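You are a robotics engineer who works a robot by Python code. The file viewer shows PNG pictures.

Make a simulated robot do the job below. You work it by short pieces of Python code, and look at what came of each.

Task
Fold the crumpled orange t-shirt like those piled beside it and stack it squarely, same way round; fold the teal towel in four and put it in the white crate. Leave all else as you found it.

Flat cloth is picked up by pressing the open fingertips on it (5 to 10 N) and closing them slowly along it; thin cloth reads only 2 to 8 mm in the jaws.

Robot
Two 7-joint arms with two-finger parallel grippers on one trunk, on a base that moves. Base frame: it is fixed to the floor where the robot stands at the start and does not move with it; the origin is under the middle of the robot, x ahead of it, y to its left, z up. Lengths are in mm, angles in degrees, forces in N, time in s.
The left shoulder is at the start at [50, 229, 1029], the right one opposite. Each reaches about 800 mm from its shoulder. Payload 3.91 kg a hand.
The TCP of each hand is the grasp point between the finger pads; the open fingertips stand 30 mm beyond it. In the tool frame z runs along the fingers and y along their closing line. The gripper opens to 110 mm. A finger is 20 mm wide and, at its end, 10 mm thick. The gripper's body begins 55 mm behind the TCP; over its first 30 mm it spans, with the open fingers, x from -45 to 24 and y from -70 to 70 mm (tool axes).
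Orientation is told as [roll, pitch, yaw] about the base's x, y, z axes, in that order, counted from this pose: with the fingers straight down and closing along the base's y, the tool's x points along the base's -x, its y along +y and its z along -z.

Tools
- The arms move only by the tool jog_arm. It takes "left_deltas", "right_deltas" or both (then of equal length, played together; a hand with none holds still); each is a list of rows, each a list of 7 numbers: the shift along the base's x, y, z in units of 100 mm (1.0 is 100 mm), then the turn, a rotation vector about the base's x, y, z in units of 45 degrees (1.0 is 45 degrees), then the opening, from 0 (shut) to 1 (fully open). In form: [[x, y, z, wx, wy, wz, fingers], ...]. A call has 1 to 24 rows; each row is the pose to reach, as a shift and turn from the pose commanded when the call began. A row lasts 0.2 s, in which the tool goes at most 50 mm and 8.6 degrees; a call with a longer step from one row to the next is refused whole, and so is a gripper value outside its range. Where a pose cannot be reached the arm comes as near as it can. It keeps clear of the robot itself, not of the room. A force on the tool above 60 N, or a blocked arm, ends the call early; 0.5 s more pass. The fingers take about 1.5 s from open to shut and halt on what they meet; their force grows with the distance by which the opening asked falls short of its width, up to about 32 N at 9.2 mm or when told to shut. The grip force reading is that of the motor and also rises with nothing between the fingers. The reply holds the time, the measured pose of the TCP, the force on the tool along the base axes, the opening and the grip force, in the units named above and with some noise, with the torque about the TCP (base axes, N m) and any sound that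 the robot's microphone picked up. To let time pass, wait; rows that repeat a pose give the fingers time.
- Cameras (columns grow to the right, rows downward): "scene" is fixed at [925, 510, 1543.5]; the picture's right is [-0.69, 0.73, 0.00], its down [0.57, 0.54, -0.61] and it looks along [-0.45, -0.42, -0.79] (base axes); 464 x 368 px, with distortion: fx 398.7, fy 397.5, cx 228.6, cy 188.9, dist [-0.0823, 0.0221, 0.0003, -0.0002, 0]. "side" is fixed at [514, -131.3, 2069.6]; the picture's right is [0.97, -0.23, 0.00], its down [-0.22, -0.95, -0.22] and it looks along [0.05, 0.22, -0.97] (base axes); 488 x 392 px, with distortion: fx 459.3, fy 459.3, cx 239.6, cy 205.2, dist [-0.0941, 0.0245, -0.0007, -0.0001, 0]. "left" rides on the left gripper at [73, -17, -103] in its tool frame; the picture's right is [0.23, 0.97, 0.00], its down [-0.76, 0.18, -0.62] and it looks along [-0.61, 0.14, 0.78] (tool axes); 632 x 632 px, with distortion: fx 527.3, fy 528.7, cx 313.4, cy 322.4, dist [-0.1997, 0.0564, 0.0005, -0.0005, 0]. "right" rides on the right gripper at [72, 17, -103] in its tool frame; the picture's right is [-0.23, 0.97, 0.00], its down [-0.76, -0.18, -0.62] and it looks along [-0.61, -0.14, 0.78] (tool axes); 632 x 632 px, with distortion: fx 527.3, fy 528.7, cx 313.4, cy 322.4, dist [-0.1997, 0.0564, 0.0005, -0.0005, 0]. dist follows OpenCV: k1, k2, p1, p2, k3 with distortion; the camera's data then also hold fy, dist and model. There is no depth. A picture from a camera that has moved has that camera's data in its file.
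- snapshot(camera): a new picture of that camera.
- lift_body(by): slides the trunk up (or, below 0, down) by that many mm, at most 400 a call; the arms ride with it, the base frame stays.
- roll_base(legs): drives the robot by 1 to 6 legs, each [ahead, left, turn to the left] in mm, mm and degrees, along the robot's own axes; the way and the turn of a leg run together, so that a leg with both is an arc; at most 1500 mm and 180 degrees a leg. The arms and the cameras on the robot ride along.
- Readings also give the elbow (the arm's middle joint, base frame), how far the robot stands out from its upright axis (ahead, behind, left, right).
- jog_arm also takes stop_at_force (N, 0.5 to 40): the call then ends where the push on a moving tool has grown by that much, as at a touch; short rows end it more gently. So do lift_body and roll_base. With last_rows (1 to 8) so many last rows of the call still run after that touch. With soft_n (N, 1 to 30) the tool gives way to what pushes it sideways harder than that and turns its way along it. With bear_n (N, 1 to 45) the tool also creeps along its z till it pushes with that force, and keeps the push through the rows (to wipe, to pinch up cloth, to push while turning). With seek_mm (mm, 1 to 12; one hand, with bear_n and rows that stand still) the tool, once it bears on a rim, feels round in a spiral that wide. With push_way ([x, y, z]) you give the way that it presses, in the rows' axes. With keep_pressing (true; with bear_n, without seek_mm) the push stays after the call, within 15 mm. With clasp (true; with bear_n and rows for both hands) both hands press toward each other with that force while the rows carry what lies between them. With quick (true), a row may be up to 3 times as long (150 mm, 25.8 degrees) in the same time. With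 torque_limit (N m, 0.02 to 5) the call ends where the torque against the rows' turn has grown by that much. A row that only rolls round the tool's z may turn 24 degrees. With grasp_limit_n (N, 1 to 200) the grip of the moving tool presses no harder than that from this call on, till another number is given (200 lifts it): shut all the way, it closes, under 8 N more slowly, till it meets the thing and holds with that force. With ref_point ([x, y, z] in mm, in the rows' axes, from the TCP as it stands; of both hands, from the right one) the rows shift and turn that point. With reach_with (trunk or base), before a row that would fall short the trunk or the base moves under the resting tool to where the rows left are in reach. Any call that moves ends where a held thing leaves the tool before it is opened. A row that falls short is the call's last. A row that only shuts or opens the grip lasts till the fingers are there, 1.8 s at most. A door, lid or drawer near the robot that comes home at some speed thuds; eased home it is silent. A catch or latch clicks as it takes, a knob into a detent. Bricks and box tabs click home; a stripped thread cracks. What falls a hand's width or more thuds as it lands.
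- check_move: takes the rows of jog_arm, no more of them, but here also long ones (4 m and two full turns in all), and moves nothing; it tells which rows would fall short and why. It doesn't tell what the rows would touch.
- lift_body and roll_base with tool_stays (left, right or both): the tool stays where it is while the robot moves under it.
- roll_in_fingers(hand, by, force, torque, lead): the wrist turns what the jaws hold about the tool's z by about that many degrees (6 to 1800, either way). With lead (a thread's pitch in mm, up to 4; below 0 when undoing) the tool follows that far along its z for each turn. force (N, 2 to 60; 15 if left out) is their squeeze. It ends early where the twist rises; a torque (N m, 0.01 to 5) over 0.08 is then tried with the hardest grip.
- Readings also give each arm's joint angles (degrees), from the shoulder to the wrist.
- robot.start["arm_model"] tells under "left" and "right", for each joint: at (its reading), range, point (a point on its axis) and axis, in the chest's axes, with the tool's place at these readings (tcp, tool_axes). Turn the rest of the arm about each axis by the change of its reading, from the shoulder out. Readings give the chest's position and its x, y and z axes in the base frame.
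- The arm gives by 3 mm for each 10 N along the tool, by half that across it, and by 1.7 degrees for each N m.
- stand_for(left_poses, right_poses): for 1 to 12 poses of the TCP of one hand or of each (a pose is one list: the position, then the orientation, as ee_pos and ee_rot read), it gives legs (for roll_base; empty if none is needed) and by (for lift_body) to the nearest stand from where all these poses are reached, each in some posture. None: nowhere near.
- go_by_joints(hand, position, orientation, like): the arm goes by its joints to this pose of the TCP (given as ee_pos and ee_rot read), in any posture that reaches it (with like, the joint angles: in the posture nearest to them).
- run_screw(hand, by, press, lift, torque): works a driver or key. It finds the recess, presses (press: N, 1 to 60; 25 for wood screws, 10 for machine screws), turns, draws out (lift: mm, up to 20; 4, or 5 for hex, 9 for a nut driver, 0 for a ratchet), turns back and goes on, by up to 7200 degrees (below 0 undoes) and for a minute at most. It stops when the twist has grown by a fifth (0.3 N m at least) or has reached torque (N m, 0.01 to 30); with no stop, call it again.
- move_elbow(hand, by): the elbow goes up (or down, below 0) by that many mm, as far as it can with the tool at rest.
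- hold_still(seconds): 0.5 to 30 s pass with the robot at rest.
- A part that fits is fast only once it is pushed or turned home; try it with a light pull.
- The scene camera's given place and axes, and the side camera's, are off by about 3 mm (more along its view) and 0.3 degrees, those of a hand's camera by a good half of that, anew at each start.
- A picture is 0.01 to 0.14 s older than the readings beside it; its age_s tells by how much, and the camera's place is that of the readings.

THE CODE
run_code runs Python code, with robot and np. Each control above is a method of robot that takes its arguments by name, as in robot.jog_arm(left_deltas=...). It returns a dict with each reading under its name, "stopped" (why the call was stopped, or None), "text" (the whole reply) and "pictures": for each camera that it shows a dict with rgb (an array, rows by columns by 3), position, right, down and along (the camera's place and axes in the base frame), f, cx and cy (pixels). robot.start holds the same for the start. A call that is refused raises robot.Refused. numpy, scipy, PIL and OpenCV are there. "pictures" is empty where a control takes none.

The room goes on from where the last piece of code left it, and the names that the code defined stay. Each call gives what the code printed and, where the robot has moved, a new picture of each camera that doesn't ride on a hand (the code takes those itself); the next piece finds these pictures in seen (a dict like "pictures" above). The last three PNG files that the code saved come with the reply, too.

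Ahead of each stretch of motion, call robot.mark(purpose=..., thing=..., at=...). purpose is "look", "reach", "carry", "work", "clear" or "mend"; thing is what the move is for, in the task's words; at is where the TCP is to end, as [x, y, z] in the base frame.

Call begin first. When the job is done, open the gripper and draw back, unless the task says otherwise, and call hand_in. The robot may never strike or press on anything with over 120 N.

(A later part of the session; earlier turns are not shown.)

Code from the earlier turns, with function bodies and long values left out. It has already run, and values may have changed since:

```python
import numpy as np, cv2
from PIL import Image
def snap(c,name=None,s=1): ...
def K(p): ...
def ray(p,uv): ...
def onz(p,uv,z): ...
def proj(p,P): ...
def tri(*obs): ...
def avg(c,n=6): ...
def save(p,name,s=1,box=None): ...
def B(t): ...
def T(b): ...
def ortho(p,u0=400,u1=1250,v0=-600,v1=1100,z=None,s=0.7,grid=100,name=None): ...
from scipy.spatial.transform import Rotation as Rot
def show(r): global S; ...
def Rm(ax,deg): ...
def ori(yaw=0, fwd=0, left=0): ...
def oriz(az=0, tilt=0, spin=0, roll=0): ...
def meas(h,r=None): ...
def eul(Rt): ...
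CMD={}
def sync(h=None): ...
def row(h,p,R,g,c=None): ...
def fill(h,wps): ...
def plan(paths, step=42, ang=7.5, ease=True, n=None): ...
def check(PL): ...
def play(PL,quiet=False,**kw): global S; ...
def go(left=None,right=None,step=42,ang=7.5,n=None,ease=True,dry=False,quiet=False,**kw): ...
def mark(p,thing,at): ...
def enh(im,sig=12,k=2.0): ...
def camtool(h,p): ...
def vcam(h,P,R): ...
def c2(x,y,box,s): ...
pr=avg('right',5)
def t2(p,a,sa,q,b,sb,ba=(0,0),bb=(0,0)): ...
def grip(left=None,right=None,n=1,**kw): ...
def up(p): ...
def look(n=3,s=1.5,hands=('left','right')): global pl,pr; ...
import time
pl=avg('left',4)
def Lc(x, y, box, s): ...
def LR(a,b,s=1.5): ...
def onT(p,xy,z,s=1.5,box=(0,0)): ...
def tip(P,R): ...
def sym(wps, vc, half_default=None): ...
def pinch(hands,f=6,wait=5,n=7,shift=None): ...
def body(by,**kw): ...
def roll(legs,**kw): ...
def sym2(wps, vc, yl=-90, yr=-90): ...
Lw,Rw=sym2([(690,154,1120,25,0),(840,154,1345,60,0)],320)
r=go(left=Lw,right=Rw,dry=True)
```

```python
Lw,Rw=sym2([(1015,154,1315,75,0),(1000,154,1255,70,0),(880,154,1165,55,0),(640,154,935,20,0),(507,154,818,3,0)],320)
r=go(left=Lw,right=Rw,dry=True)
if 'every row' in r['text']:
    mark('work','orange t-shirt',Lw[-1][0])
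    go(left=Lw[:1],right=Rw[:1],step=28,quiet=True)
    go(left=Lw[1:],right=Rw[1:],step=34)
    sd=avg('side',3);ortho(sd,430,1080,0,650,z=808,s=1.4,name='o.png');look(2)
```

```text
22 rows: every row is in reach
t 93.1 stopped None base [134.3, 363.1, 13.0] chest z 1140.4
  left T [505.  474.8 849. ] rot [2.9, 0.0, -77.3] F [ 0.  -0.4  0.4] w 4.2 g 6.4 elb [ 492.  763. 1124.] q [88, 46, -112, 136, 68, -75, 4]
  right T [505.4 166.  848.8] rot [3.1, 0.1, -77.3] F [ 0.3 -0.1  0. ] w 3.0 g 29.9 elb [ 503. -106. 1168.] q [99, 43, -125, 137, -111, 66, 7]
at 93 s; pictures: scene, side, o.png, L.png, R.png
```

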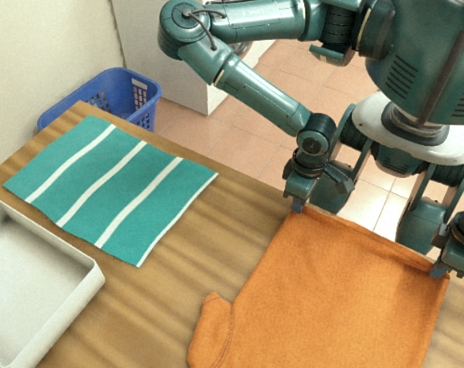

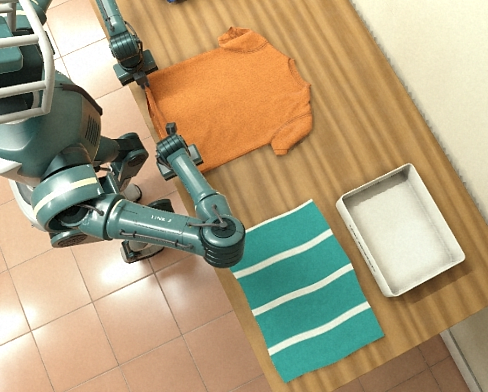

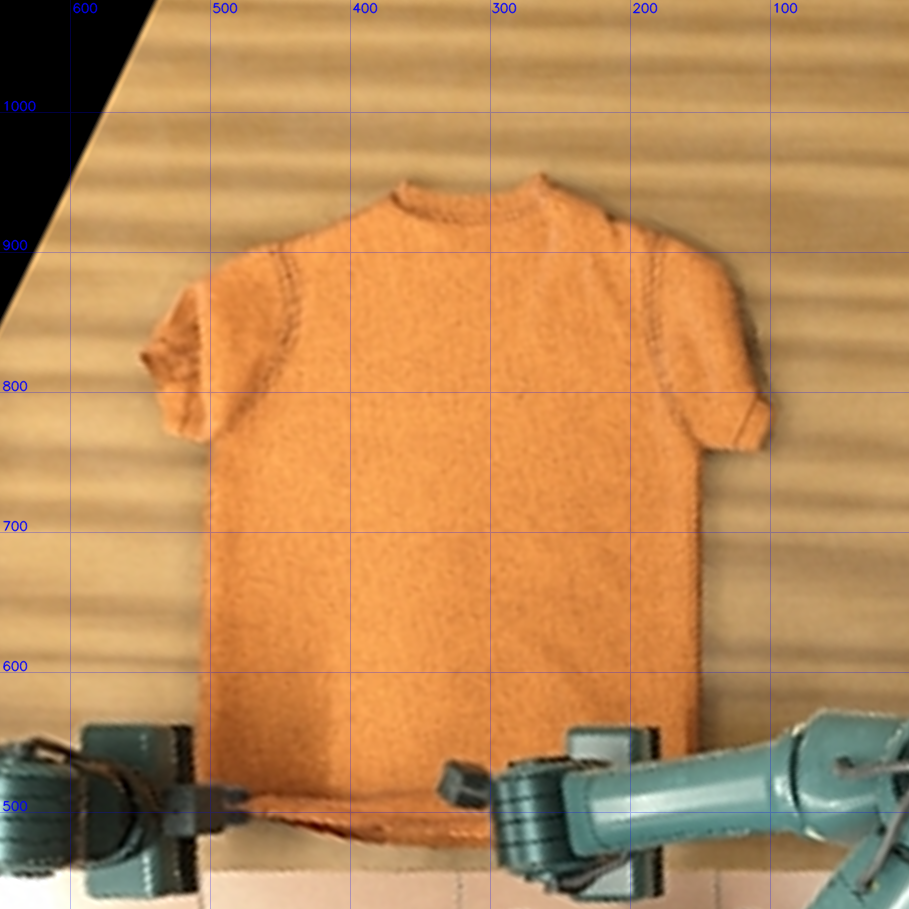

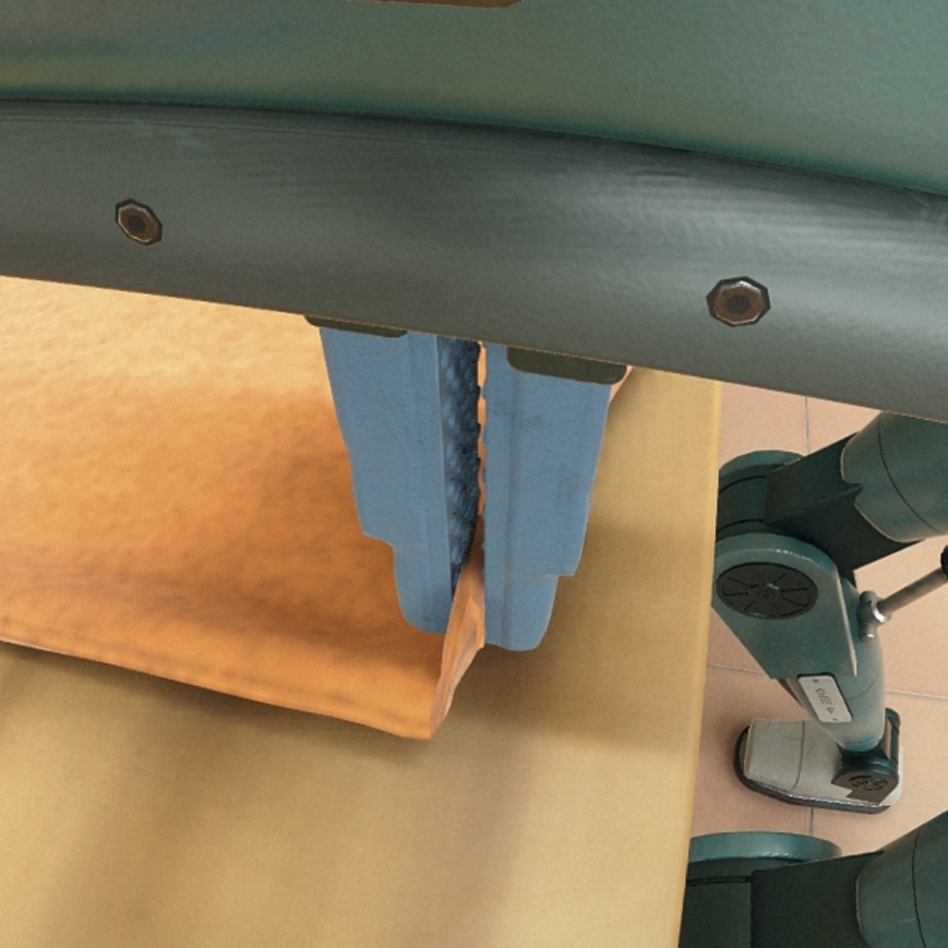

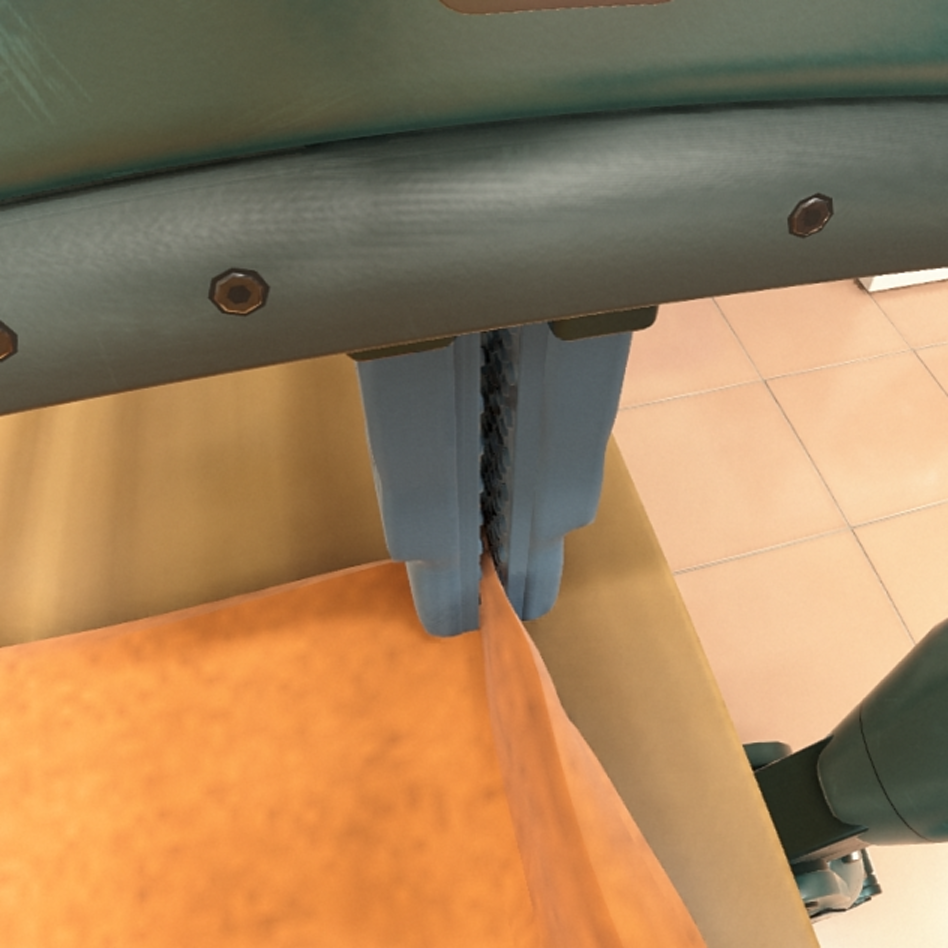

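```python
def arc(u,v0,v1,h,R0_,R1_,g=0,z0=802,z1=815,n=5,u1=None):
    from scipy.spatial.transform import Slerp
    sl=Slerp([0,1],Rot.from_matrix([R0_,R1_]));out=[];u1=u if u1 is None else u1
    for i in range(1,n+1):
        t=i/n;a=np.pi*t;R=sl(t).as_matrix();k=(1-np.cos(a))/2
        out.append((tip([u+(u1-u)*k,v0+(v1-v0)*k,z0+(z1-z0)*t+h*np.sin(a)],R),R,g))
    return out
Rf=ori(0,22);Rn=ori(-180,-5)
Lw=[([520,490,930],ori(-80),.45),(tip([850,520,900],Rf),Rf,.45),(tip([850,520,803],Rf),Rf,.45)]+arc(850,520,305,95,Rf,ori(0,25,20))
Rw=[([520,190,930],ori(-100),.45),(tip([510,490,900],Rn),Rn,.45),(tip([510,490,803],Rn),Rn,.45)]+arc(510,490,355,60,Rn,ori(-180,-5,20))
r=go(left=Lw,right=Rw,dry=True)
```

```text
26 rows: every row is in reach
at 93 s; pictures: scene, side
```

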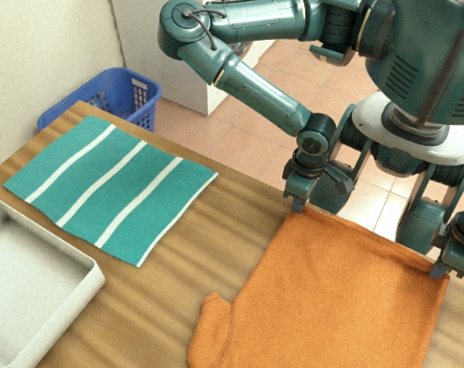

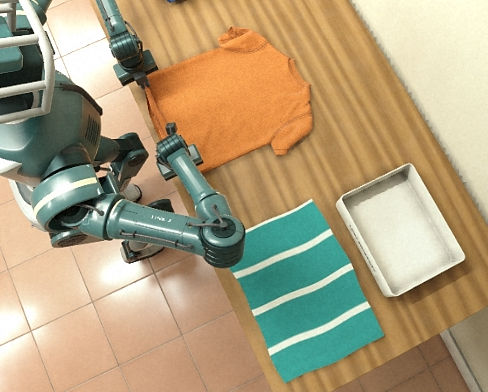

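```python
mark('clear','orange t-shirt',[505,474,900])
Lw,Rw=sym2([(503,154,811,3,0)],320)
go(left=Lw,right=Rw,quiet=True)
grip(0.4,0.4,quiet=True)
mark('reach','orange t-shirt left side',[790,520,950])
Lw=[([512,478,905],ori(-88,2),.42),([790,520,950],ori(0,10),.5)]
Rw=[([512,170,905],ori(-92,2),.42),([522,485,905],ori(-180,-5),.45)]
r=go(left=Lw,right=Rw,dry=True)
if 'every row' in r['text']:
    go(left=Lw,right=Rw,ang=8.3)
    look(3);sd=avg('side',3);ortho(sd,430,1080,0,650,z=808,s=1.4,name='o.png')
```

```text
15 rows: every row is in reach
t 98.3 stopped None base [134.2, 363.1, 13.0] chest z 1139.6
  left T [789.8 521.  950.8] rot [-0.1, -9.9, 12.7] F [ 0.2 -0.1  0.4] w 52.8 g 0.0 elb [ 529.  715. 1163.] q [96, 35, -99, 80, 89, -78, 45]
  right T [522.1 484.8 905.6] rot [0.1, -5.2, -167.3] F [-0.2 -0.2  0.2] w 49.8 g 0.1 elb [ 559.  195. 1172.] q [97, -15, -104, 84, -76, 74, 96]
at 98 s; pictures: scene, side, L.png, R.png, o.png
```

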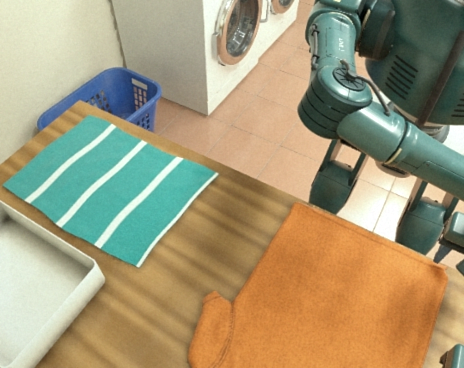

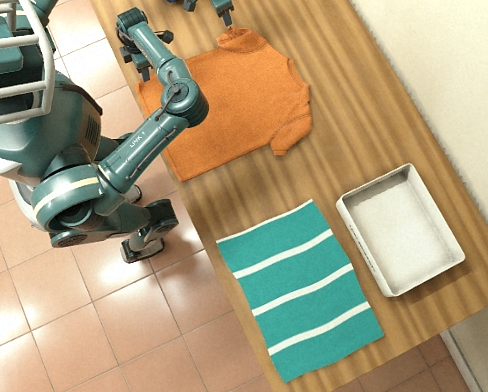

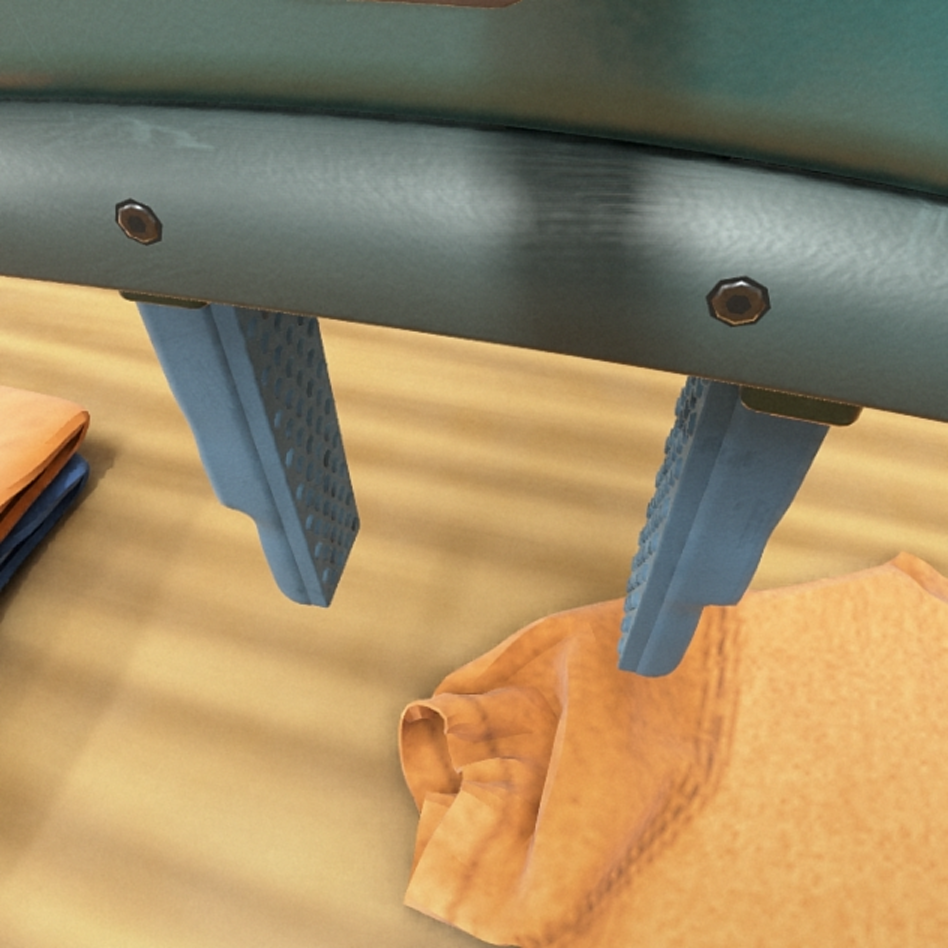

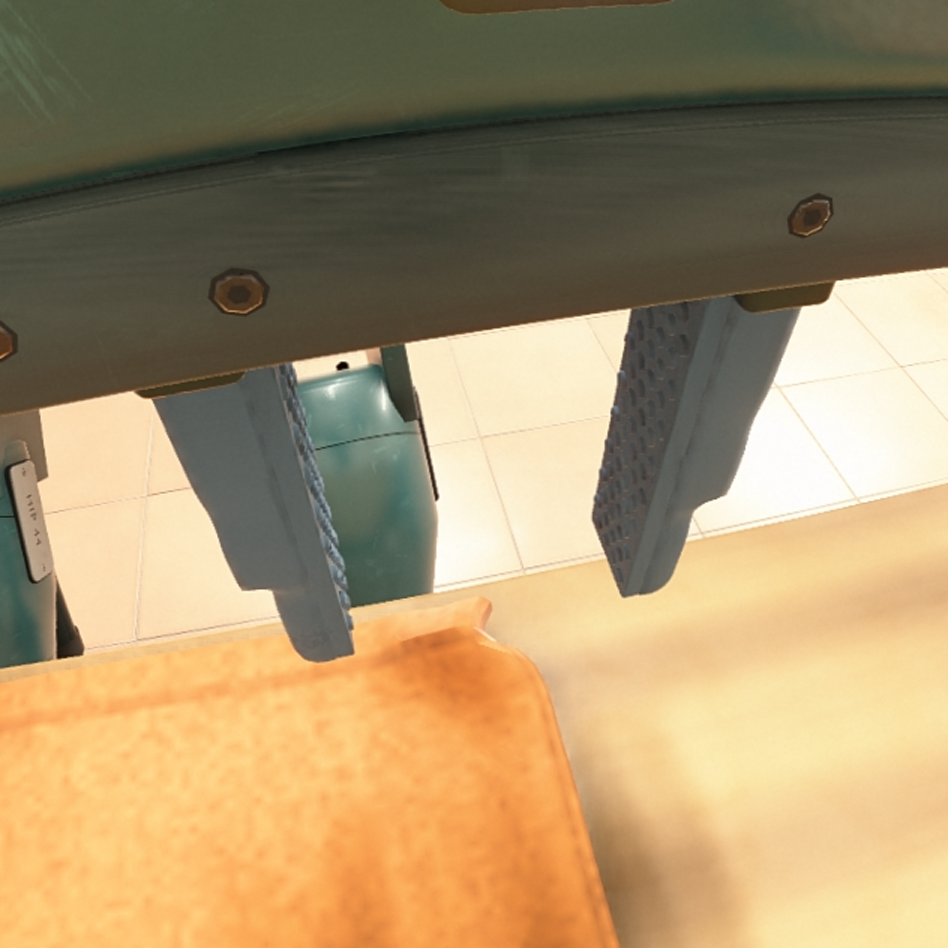

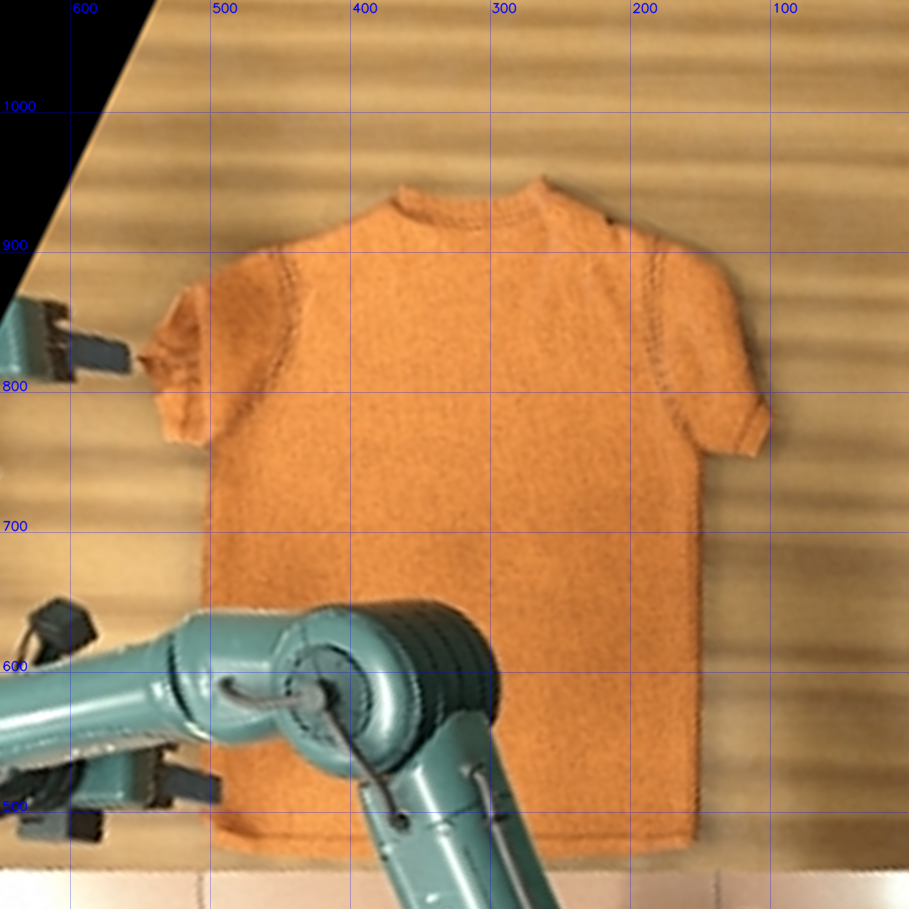

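```python
a=ortho(pl,740,980,340,580,z=804,s=3,grid=20);b=ortho(pr,420,660,380,580,z=803,s=3,grid=20)
Image.fromarray(np.hstack([a,b])).save('o.png')
X,e=tri((pl,Lc(405,710,(0,0),1.5)),(sd,proj(sd,B([825,550,808]))[0]));print(T(X).round(),e)
print(onT(pl,[(405,710),(425,702)],820))
flat_sd=sd
```

```text
[824. 544. 820.] [2.7, 2.7]
[[826.7 546.1 820. ]
 [831.1 540.7 820. ]]
at 98 s; pictures: o.png
```

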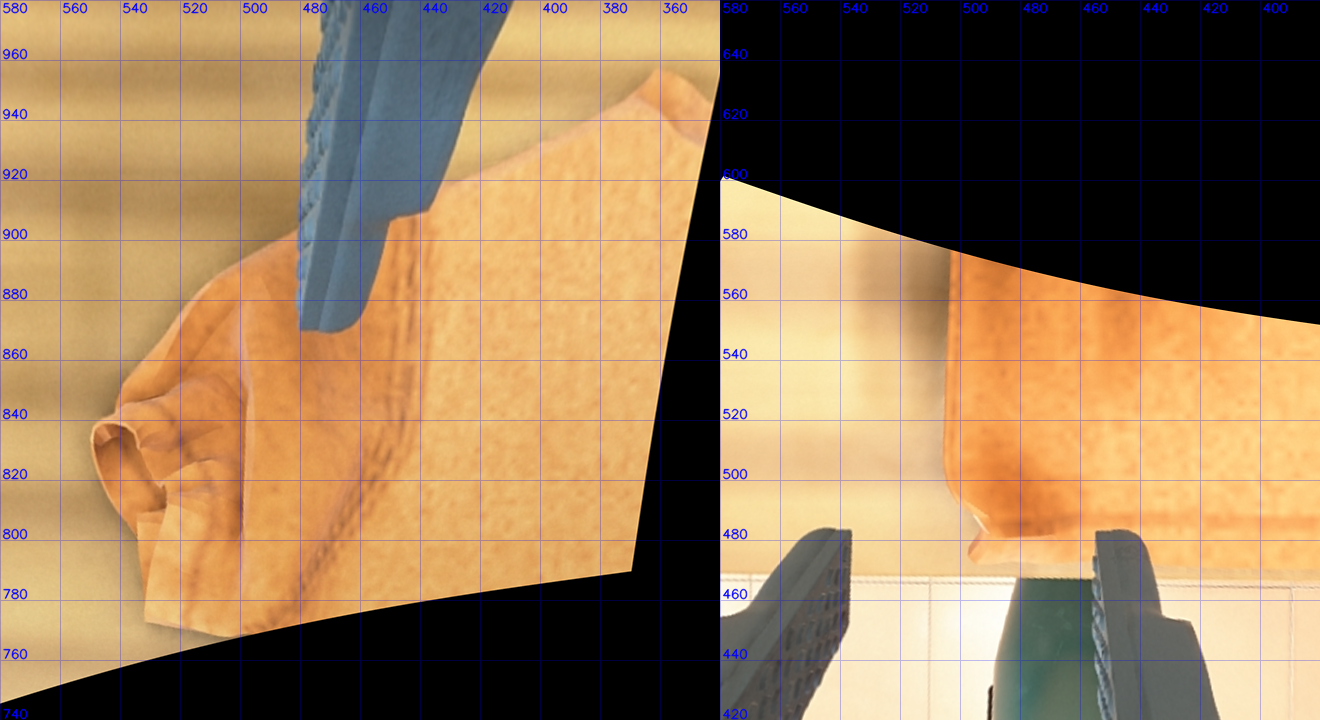

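```python
Rf=ori(-3,16);Rn=ori(-182,0)
Lw=[(tip([852,531,850],Rf),Rf,.44),(tip([853,531,809],Rf),Rf,.44)]
Rw=[(tip([518,492,845],Rn),Rn,.37),(tip([517,492,806],Rn),Rn,.37)]
La=arc(855,509,305,86,Rf,ori(-3,33,28),z0=804,z1=824,u1=848);Ra=arc(517,474,367,38,Rn,ori(-182,0,30),z0=801,z1=819,u1=514)
r=go(left=Lw+La,right=Rw+Ra,dry=True)
if 'every row' in r['text']:
    mark('reach','orange t-shirt left side',Lw[-1][0])
    go(left=Lw,right=Rw,quiet=True)
    pinch(['left','right'],wait=3,n=6,shift={'left':[-1,-22,0],'right':[0,-18,0]})
    look(2)
```

```text
13 rows: every row is in reach
t 102.3 stopped None base [134.3, 363.1, 13.0] chest z 1139.3
  left T [846.5 509.6 831.5] rot [0.6, -16.1, 9.6] F [-0.7  1.4  7.3] w 2.7 g 20.4 elb [ 551.  665. 1097.] q [82, 25, -102, 61, 81, -61, 38]
  right T [516.8 474.8 831.2] rot [-0.2, 0.0, -169.1] F [-0.5  1.8  6.4] w 3.4 g 27.0 elb [ 559.  201. 1139.] q [92, -16, -113, 87, -87, 66, 105]
at 102 s; pictures: scene, side, L.png, R.png
```

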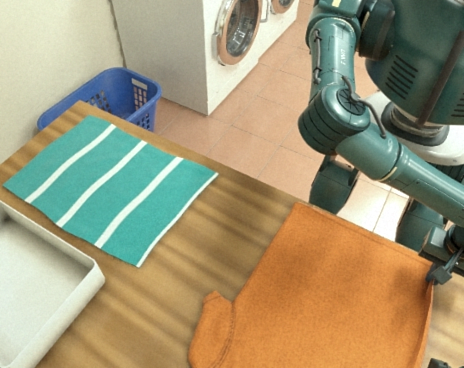

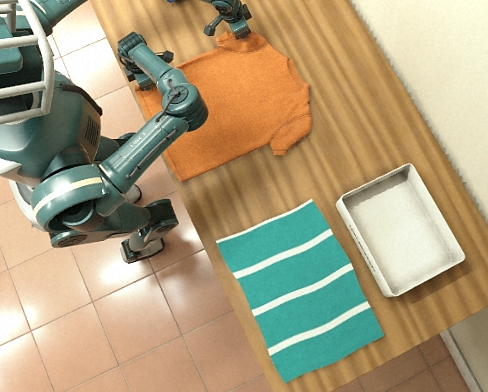

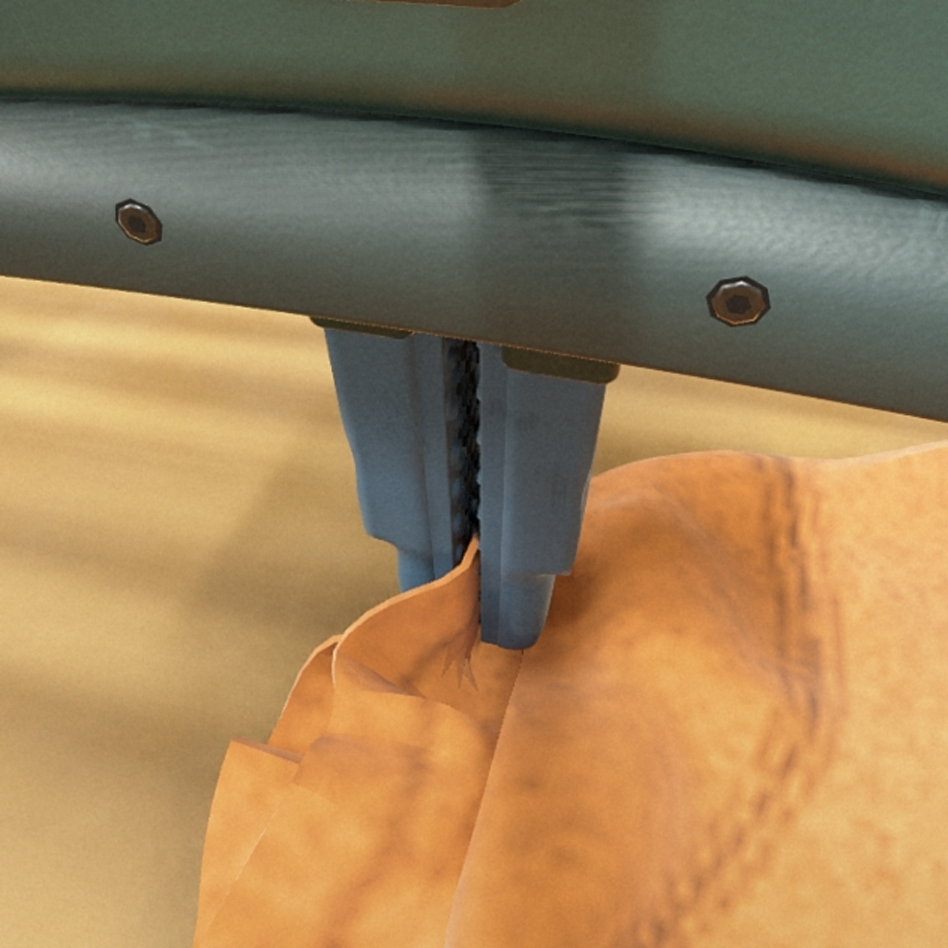

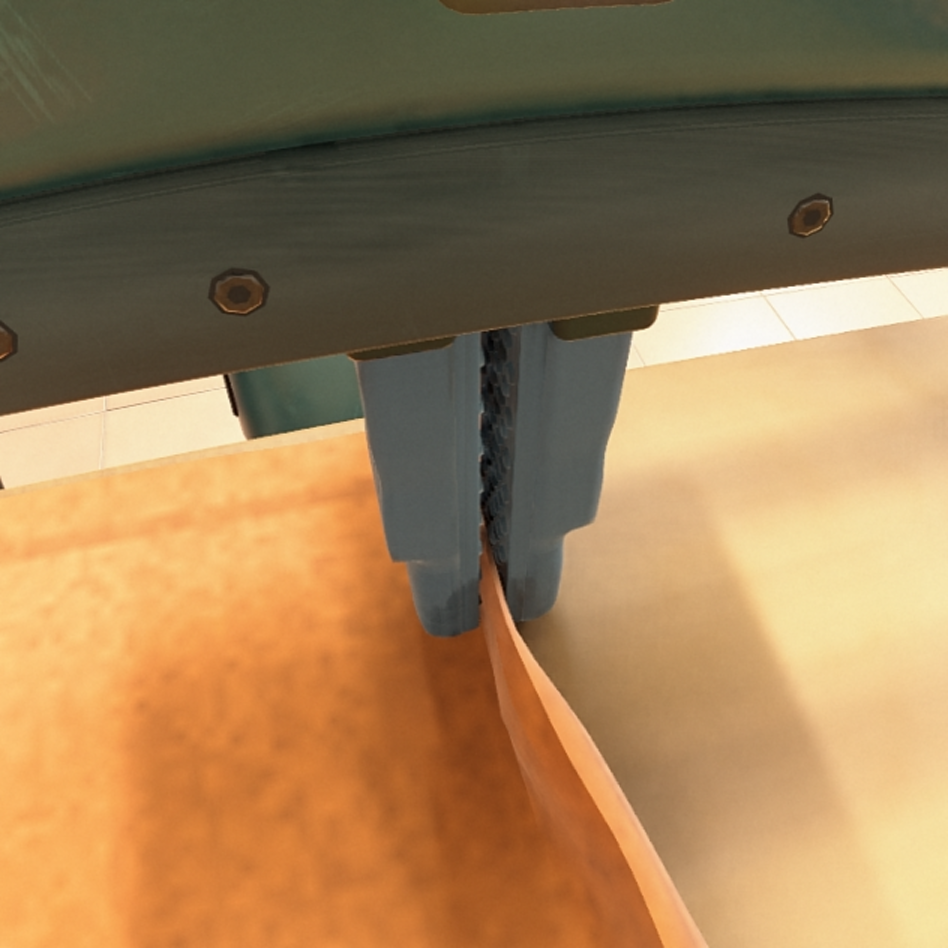

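```python
mark('work','orange t-shirt left side',La[-1][0])
go(left=La,right=Ra,step=24,ang=5)
look(2);sd=avg('side',3);ortho(sd,430,1080,0,650,z=808,s=1.4,name='o.png')
```

```text
t 105.7 stopped None base [134.3, 363.1, 13.0] chest z 1139.3
  left T [831.9 291.1 841.8] rot [33.0, -29.9, 0.9] F [-0.4 -0.2  0.2] w 2.7 g 20.5 elb [ 533.  413. 1066.] q [76, -23, -108, 26, 51, -78, 59]
  right T [514.3 350.7 842.2] rot [-29.9, -1.1, -168.8] F [ 0.2 -0.1  0.2] w 3.0 g 26.5 elb [ 556.  -17. 1126.] q [89, 25, -117, 123, -117, 39, 111]
at 109 s; pictures: scene, side, L.png, R.png, o.png
```

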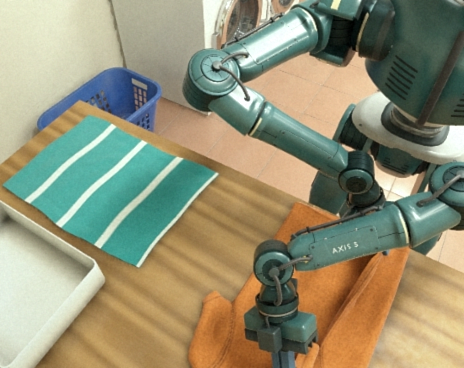

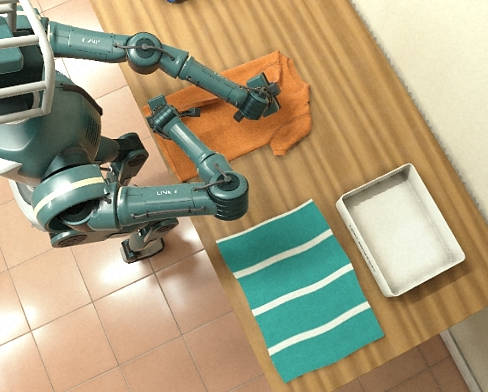

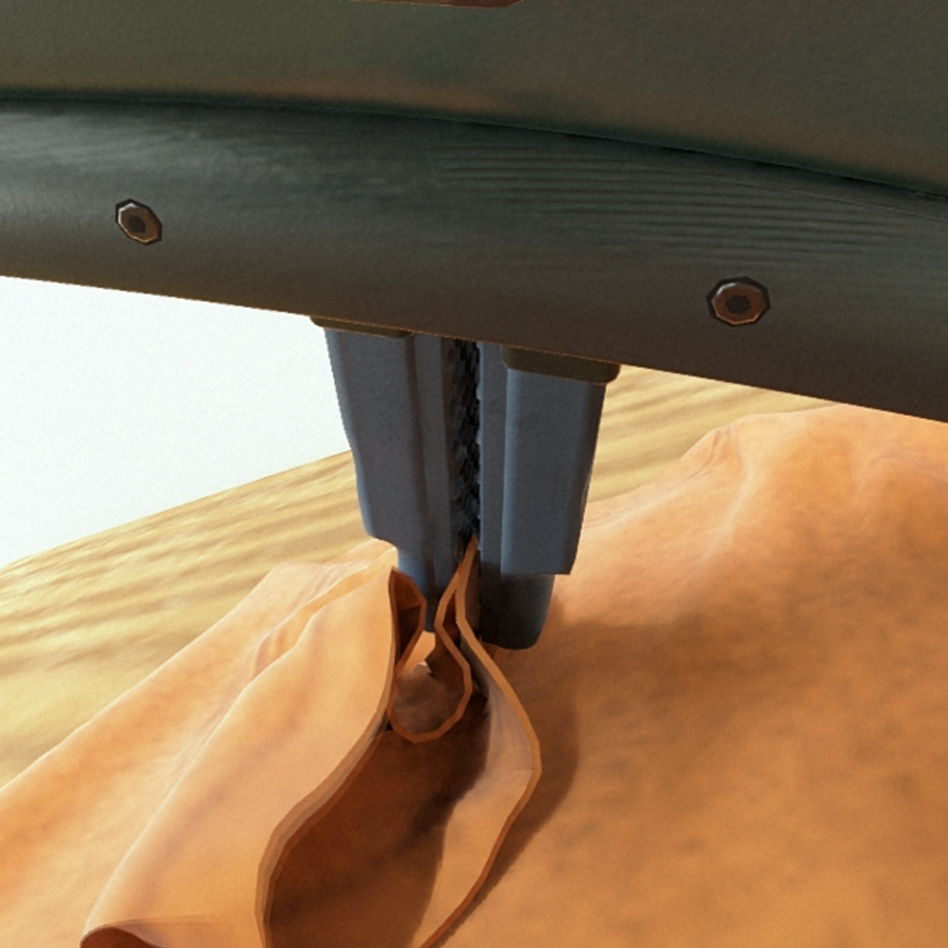

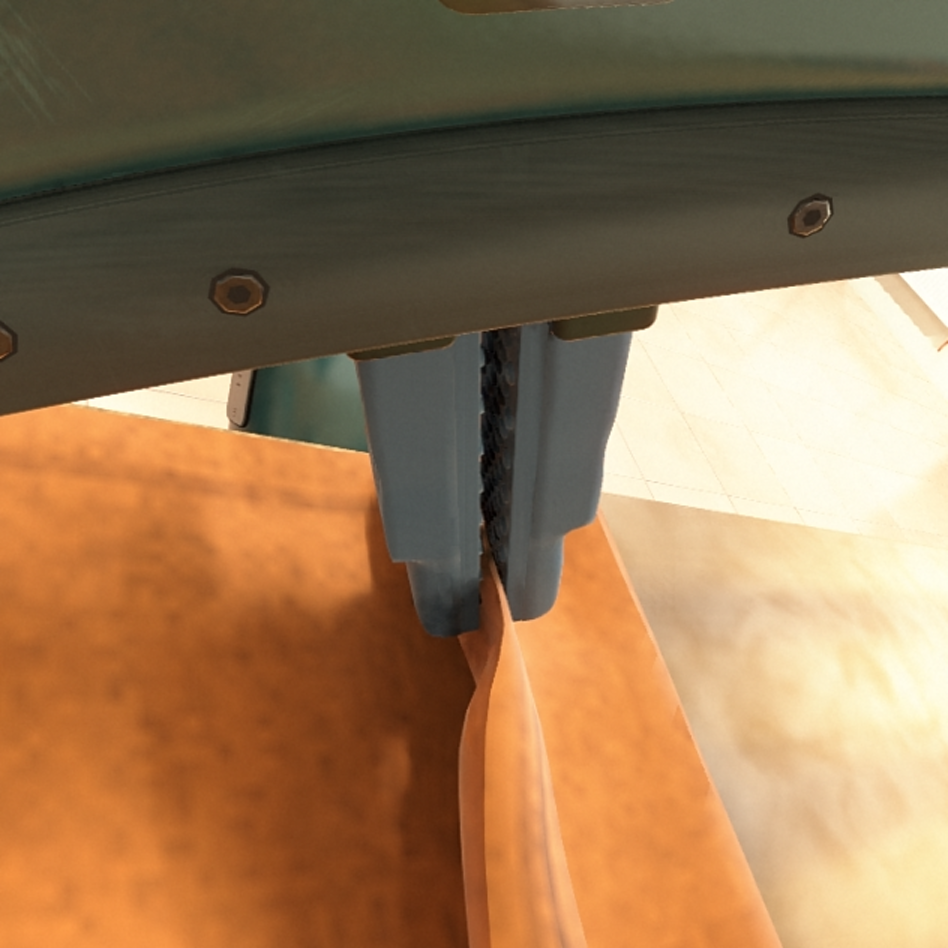

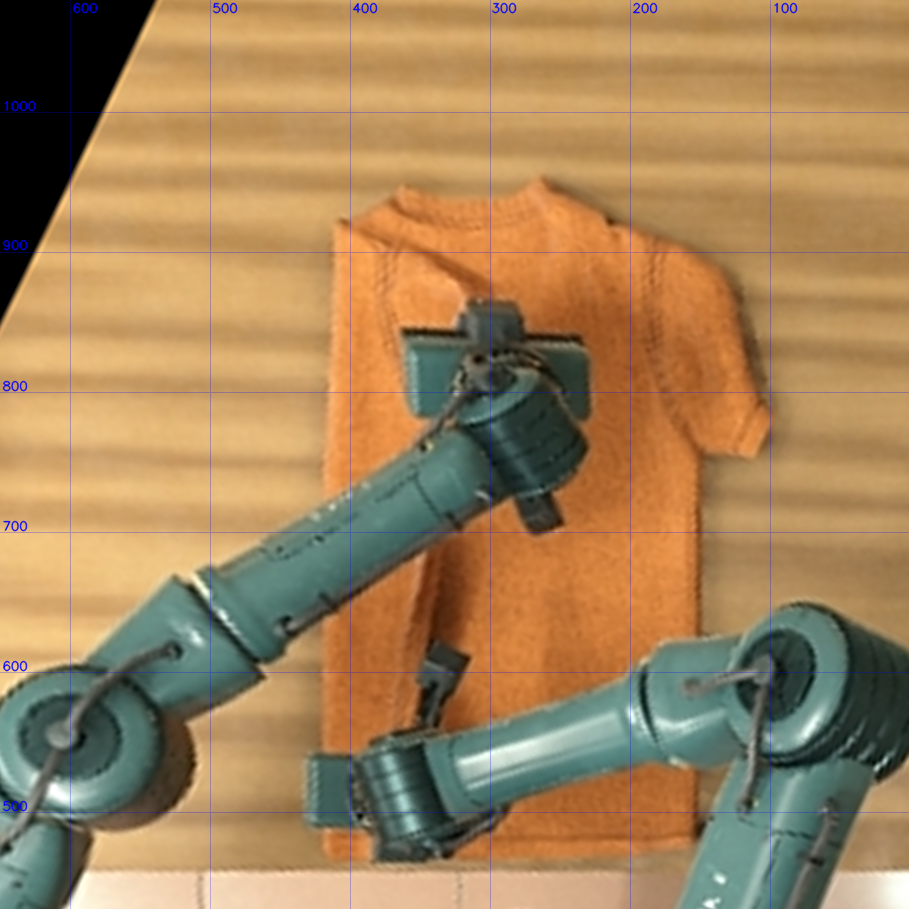

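```python
pL,RL,_=CMD['left'];pR,RR,_=CMD['right']
Lw=[(pL+[0,-25,45],RL,.3),([770,335,950],ori(0,15,8),.35),([600,335,950],ori(0,0),.4),([522,168,900],ori(0,-8),.42)]
Rw=[(pR+[0,-28,45],RR,.3),([545,200,935],ori(-180,0,8),.35),([750,115,965],ori(-180,5),.45),([865,135,945],ori(-180,12),.5)]
r=go(left=Lw,right=Rw,dry=True)
if 'every row' in r['text']:
    mark('clear','orange t-shirt left side',Lw[0][0])
    go(left=[(pL+[0,-8,0],RL,0)],right=[(pR+[0,-1,0],RR,0)],quiet=True)
    grip(0.25,0.25,quiet=True)
    mark('reach','orange t-shirt right side',Rw[-1][0])
    go(left=Lw,right=Rw,step=38)
    look(3);sd=avg('side',3);ortho(sd,430,1080,0,650,z=808,s=1.4,name='o.png')
```

```text
17 rows: left hand would fall short: row 1, 2 (row 1: joint 2 at its end (1 is at the shoulder); short by 8.0 mm and 0.0 degrees; the last pose is in reach with the trunk moved by -250.0 mm; with reach_with the robot looks for a place from which the rows are in reach)
at 109 s; pictures: scene, side
```

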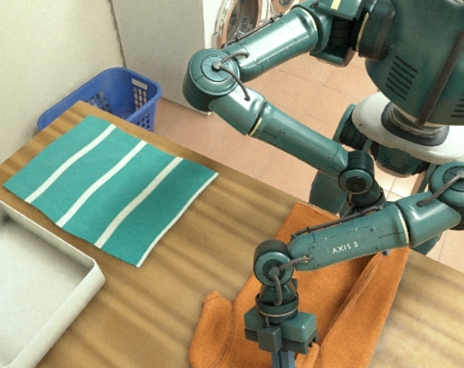

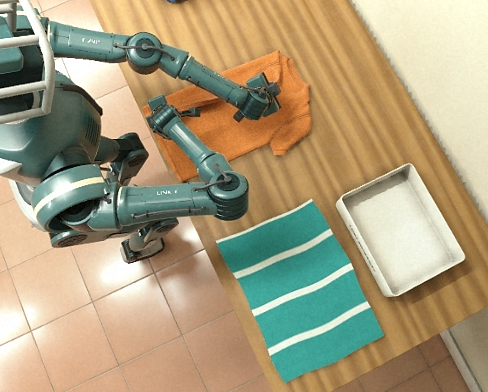

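```python
RL2=ori(-3,34,23);p2=tip([848,297,823],RL2)
Lw=[(p2+[-8,-8,50],ori(-3,34,16),.3),([770,335,950],ori(0,15,5),.35),([600,335,950],ori(0,0),.4),([522,168,900],ori(0,-8),.42)]
r=go(left=[(p2,RL2,0)]+Lw,right=[(pR,RR,0)]+Rw,dry=True)
if 'every row' in r['text']:
    mark('clear','orange t-shirt left side',Lw[0][0])
    go(left=[(p2,RL2,0)],right=[(pR+[0,-1,0],RR,0)],quiet=True)
    grip(0.25,0.25,quiet=True)
    mark('reach','orange t-shirt right side',Rw[-1][0])
    go(left=Lw,right=Rw,step=38)
    look(3);sd=avg('side',3);ortho(sd,430,1080,0,650,z=808,s=1.4,name='o.png')
```

```text
17 rows: every row is in reach
t 118.5 stopped None base [134.3, 363.1, 13.0] chest z 1138.8
  left T [521.9 167.7 896.2] rot [0.3, 8.4, 12.7] F [ 0.6 -0.   0.5] w 46.0 g 0.1 elb [ 556.  467. 1074.] q [77, -12, -88, 83, 86, -92, 95]
  right T [865.7 133.9 942.2] rot [0.1, 12.0, -167.3] F [ 0.1 -0.2  0.1] w 55.1 g 0.2 elb [ 561.    4. 1182.] q [100, 20, -116, 54, -76, 68, 32]
at 118 s; pictures: scene, side, L.png, R.png, o.png
```

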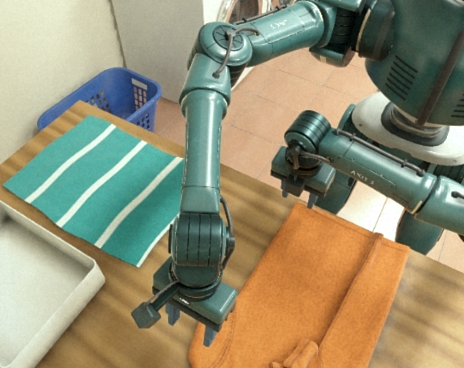

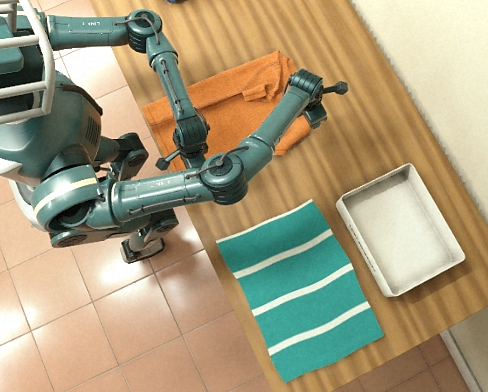

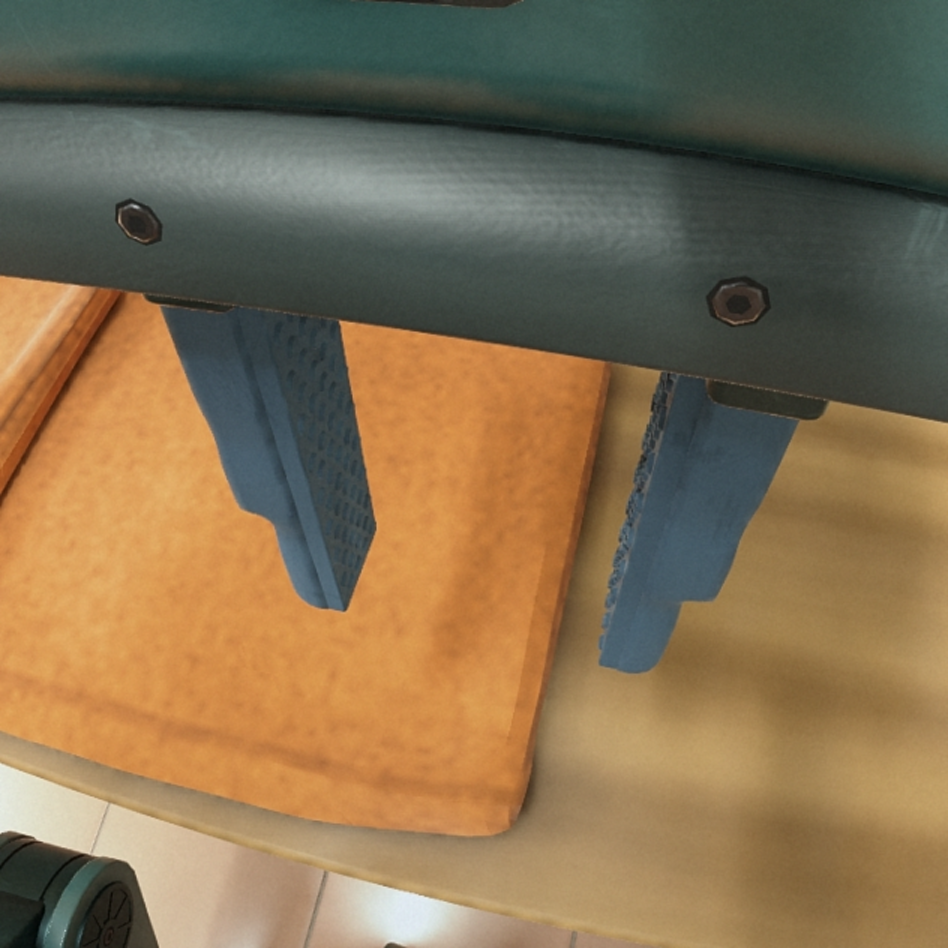

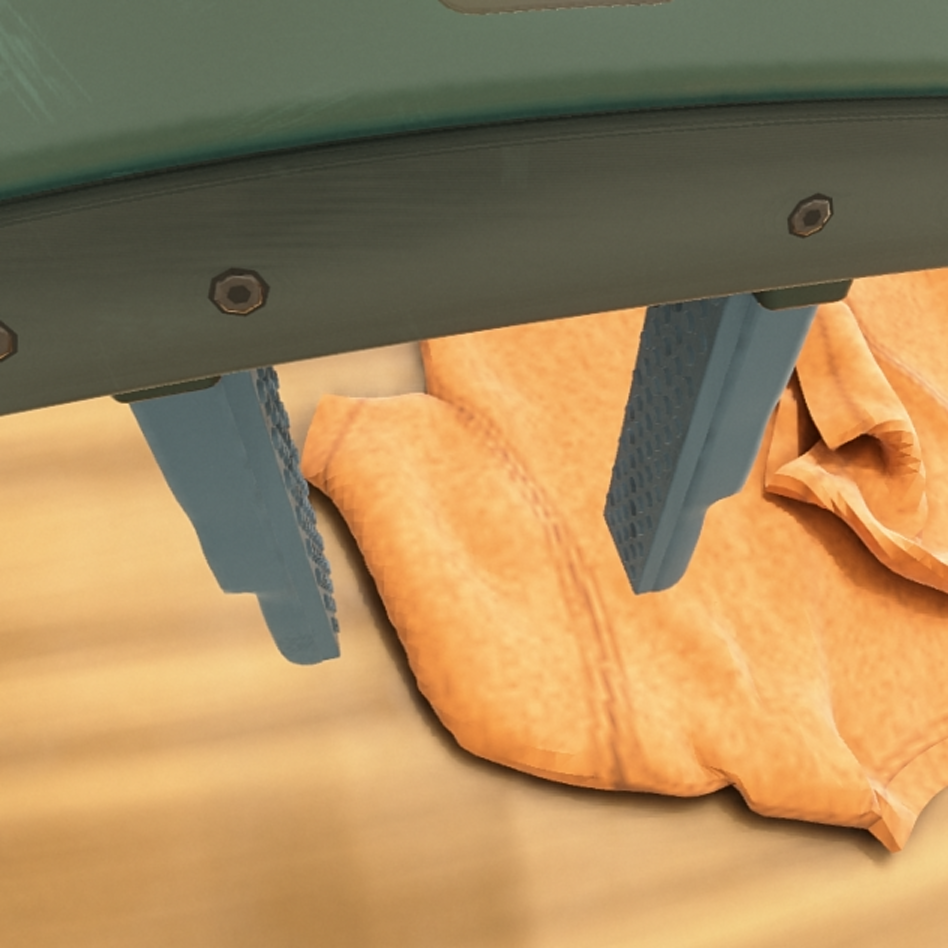

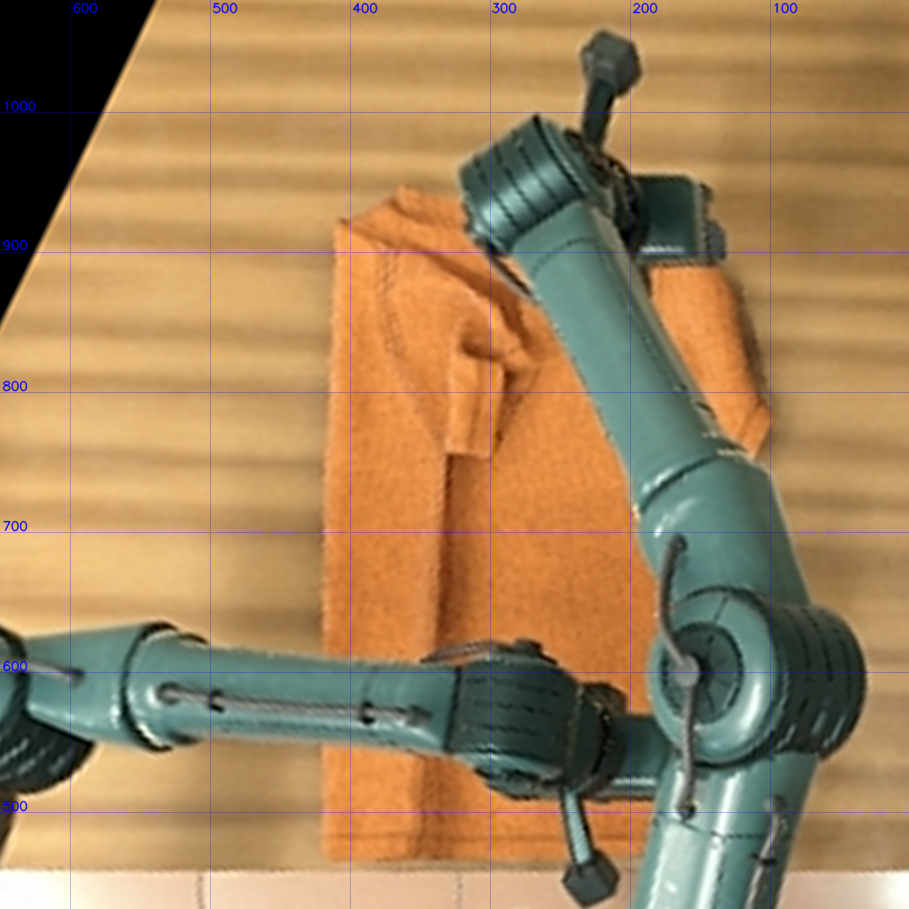

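```python
a=ortho(pr,740,980,80,320,z=804,s=3,grid=20);b=ortho(pl,420,660,120,360,z=803,s=2.5*1.2,grid=20)
Image.fromarray(np.hstack([a,b])).save('o.png')
```

```text
at 118 s; pictures: o.png
```

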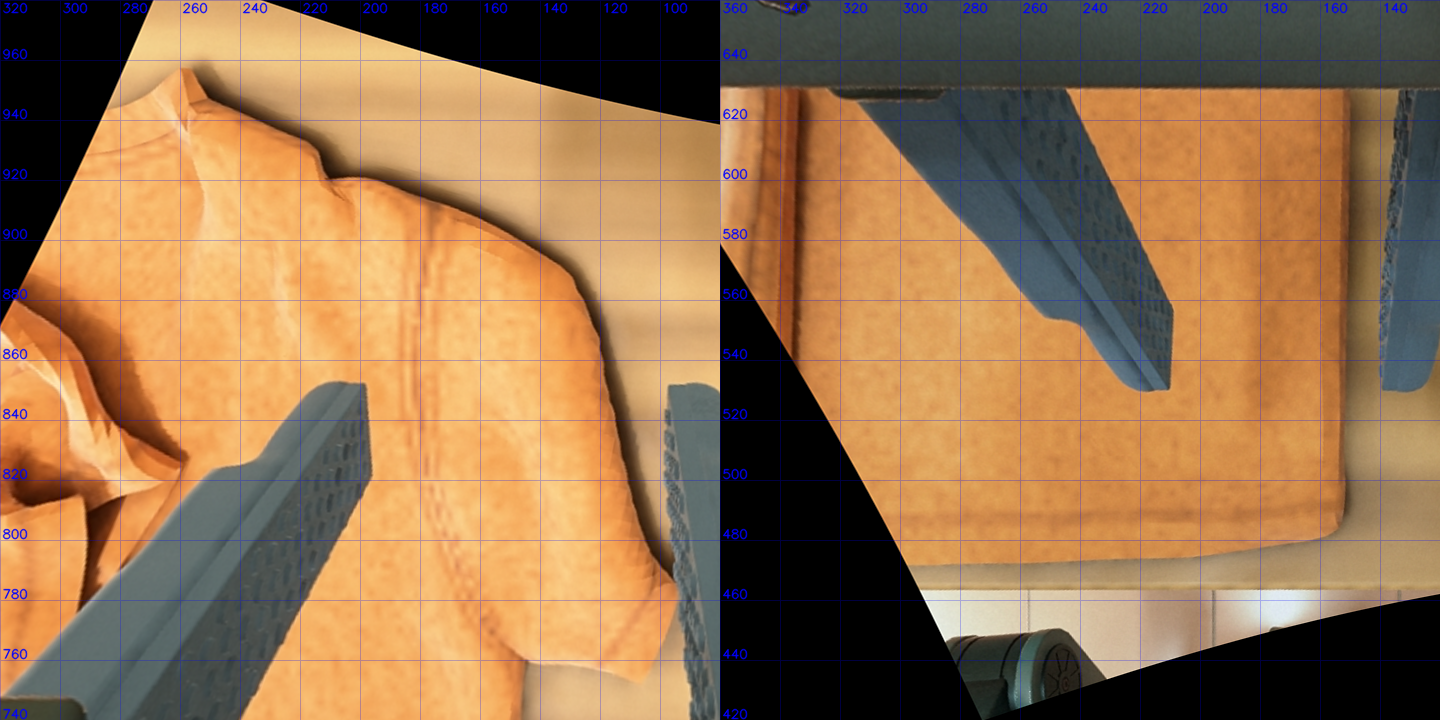

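```python
Rf=ori(-172,17);Rn=ori(0,-6)
Rw=[(tip([866,133,850],Rf),Rf,.38),(tip([866,133,811],Rf),Rf,.38)]
Lw=[(tip([518,164,845],Rn),Rn,.37),(tip([519,164,807],Rn),Rn,.37)]
Ra=arc(866,151,285,54,Rf,ori(-186,35,-25),z0=805,z1=829,u1=866);La=arc(518,182,271,30,Rn,ori(0,-4,-30),z0=802,z1=818,u1=519)
r=go(left=Lw+La,right=Rw+Ra,dry=True)
if 'every row' in r['text']:
    mark('reach','orange t-shirt right side',Rw[-1][0])
    go(left=Lw,right=Rw,quiet=True)
    pinch(['left','right'],wait=3,n=6,shift={'right':[-2.5,18,0],'left':[0,18,0]})
    look(2)
```

```text
10 rows: every row is in reach
t 122.2 stopped None base [134.3, 363.1, 13.0] chest z 1139.8
  left T [520.6 180.7 830.3] rot [0.1, 6.1, 12.6] F [ 0.7 -1.7  4.7] w 3.0 g 24.3 elb [ 551.  480. 1043.] q [72, -10, -95, 84, 78, -86, 95]
  right T [858.2 148.8 832.7] rot [2.6, 17.0, -159.1] F [-0.2 -2.4  6.9] w 3.4 g 31.9 elb [ 565.   10. 1135.] q [91, 19, -121, 58, -84, 52, 33]
at 122 s; pictures: scene, side, L.png, R.png
```

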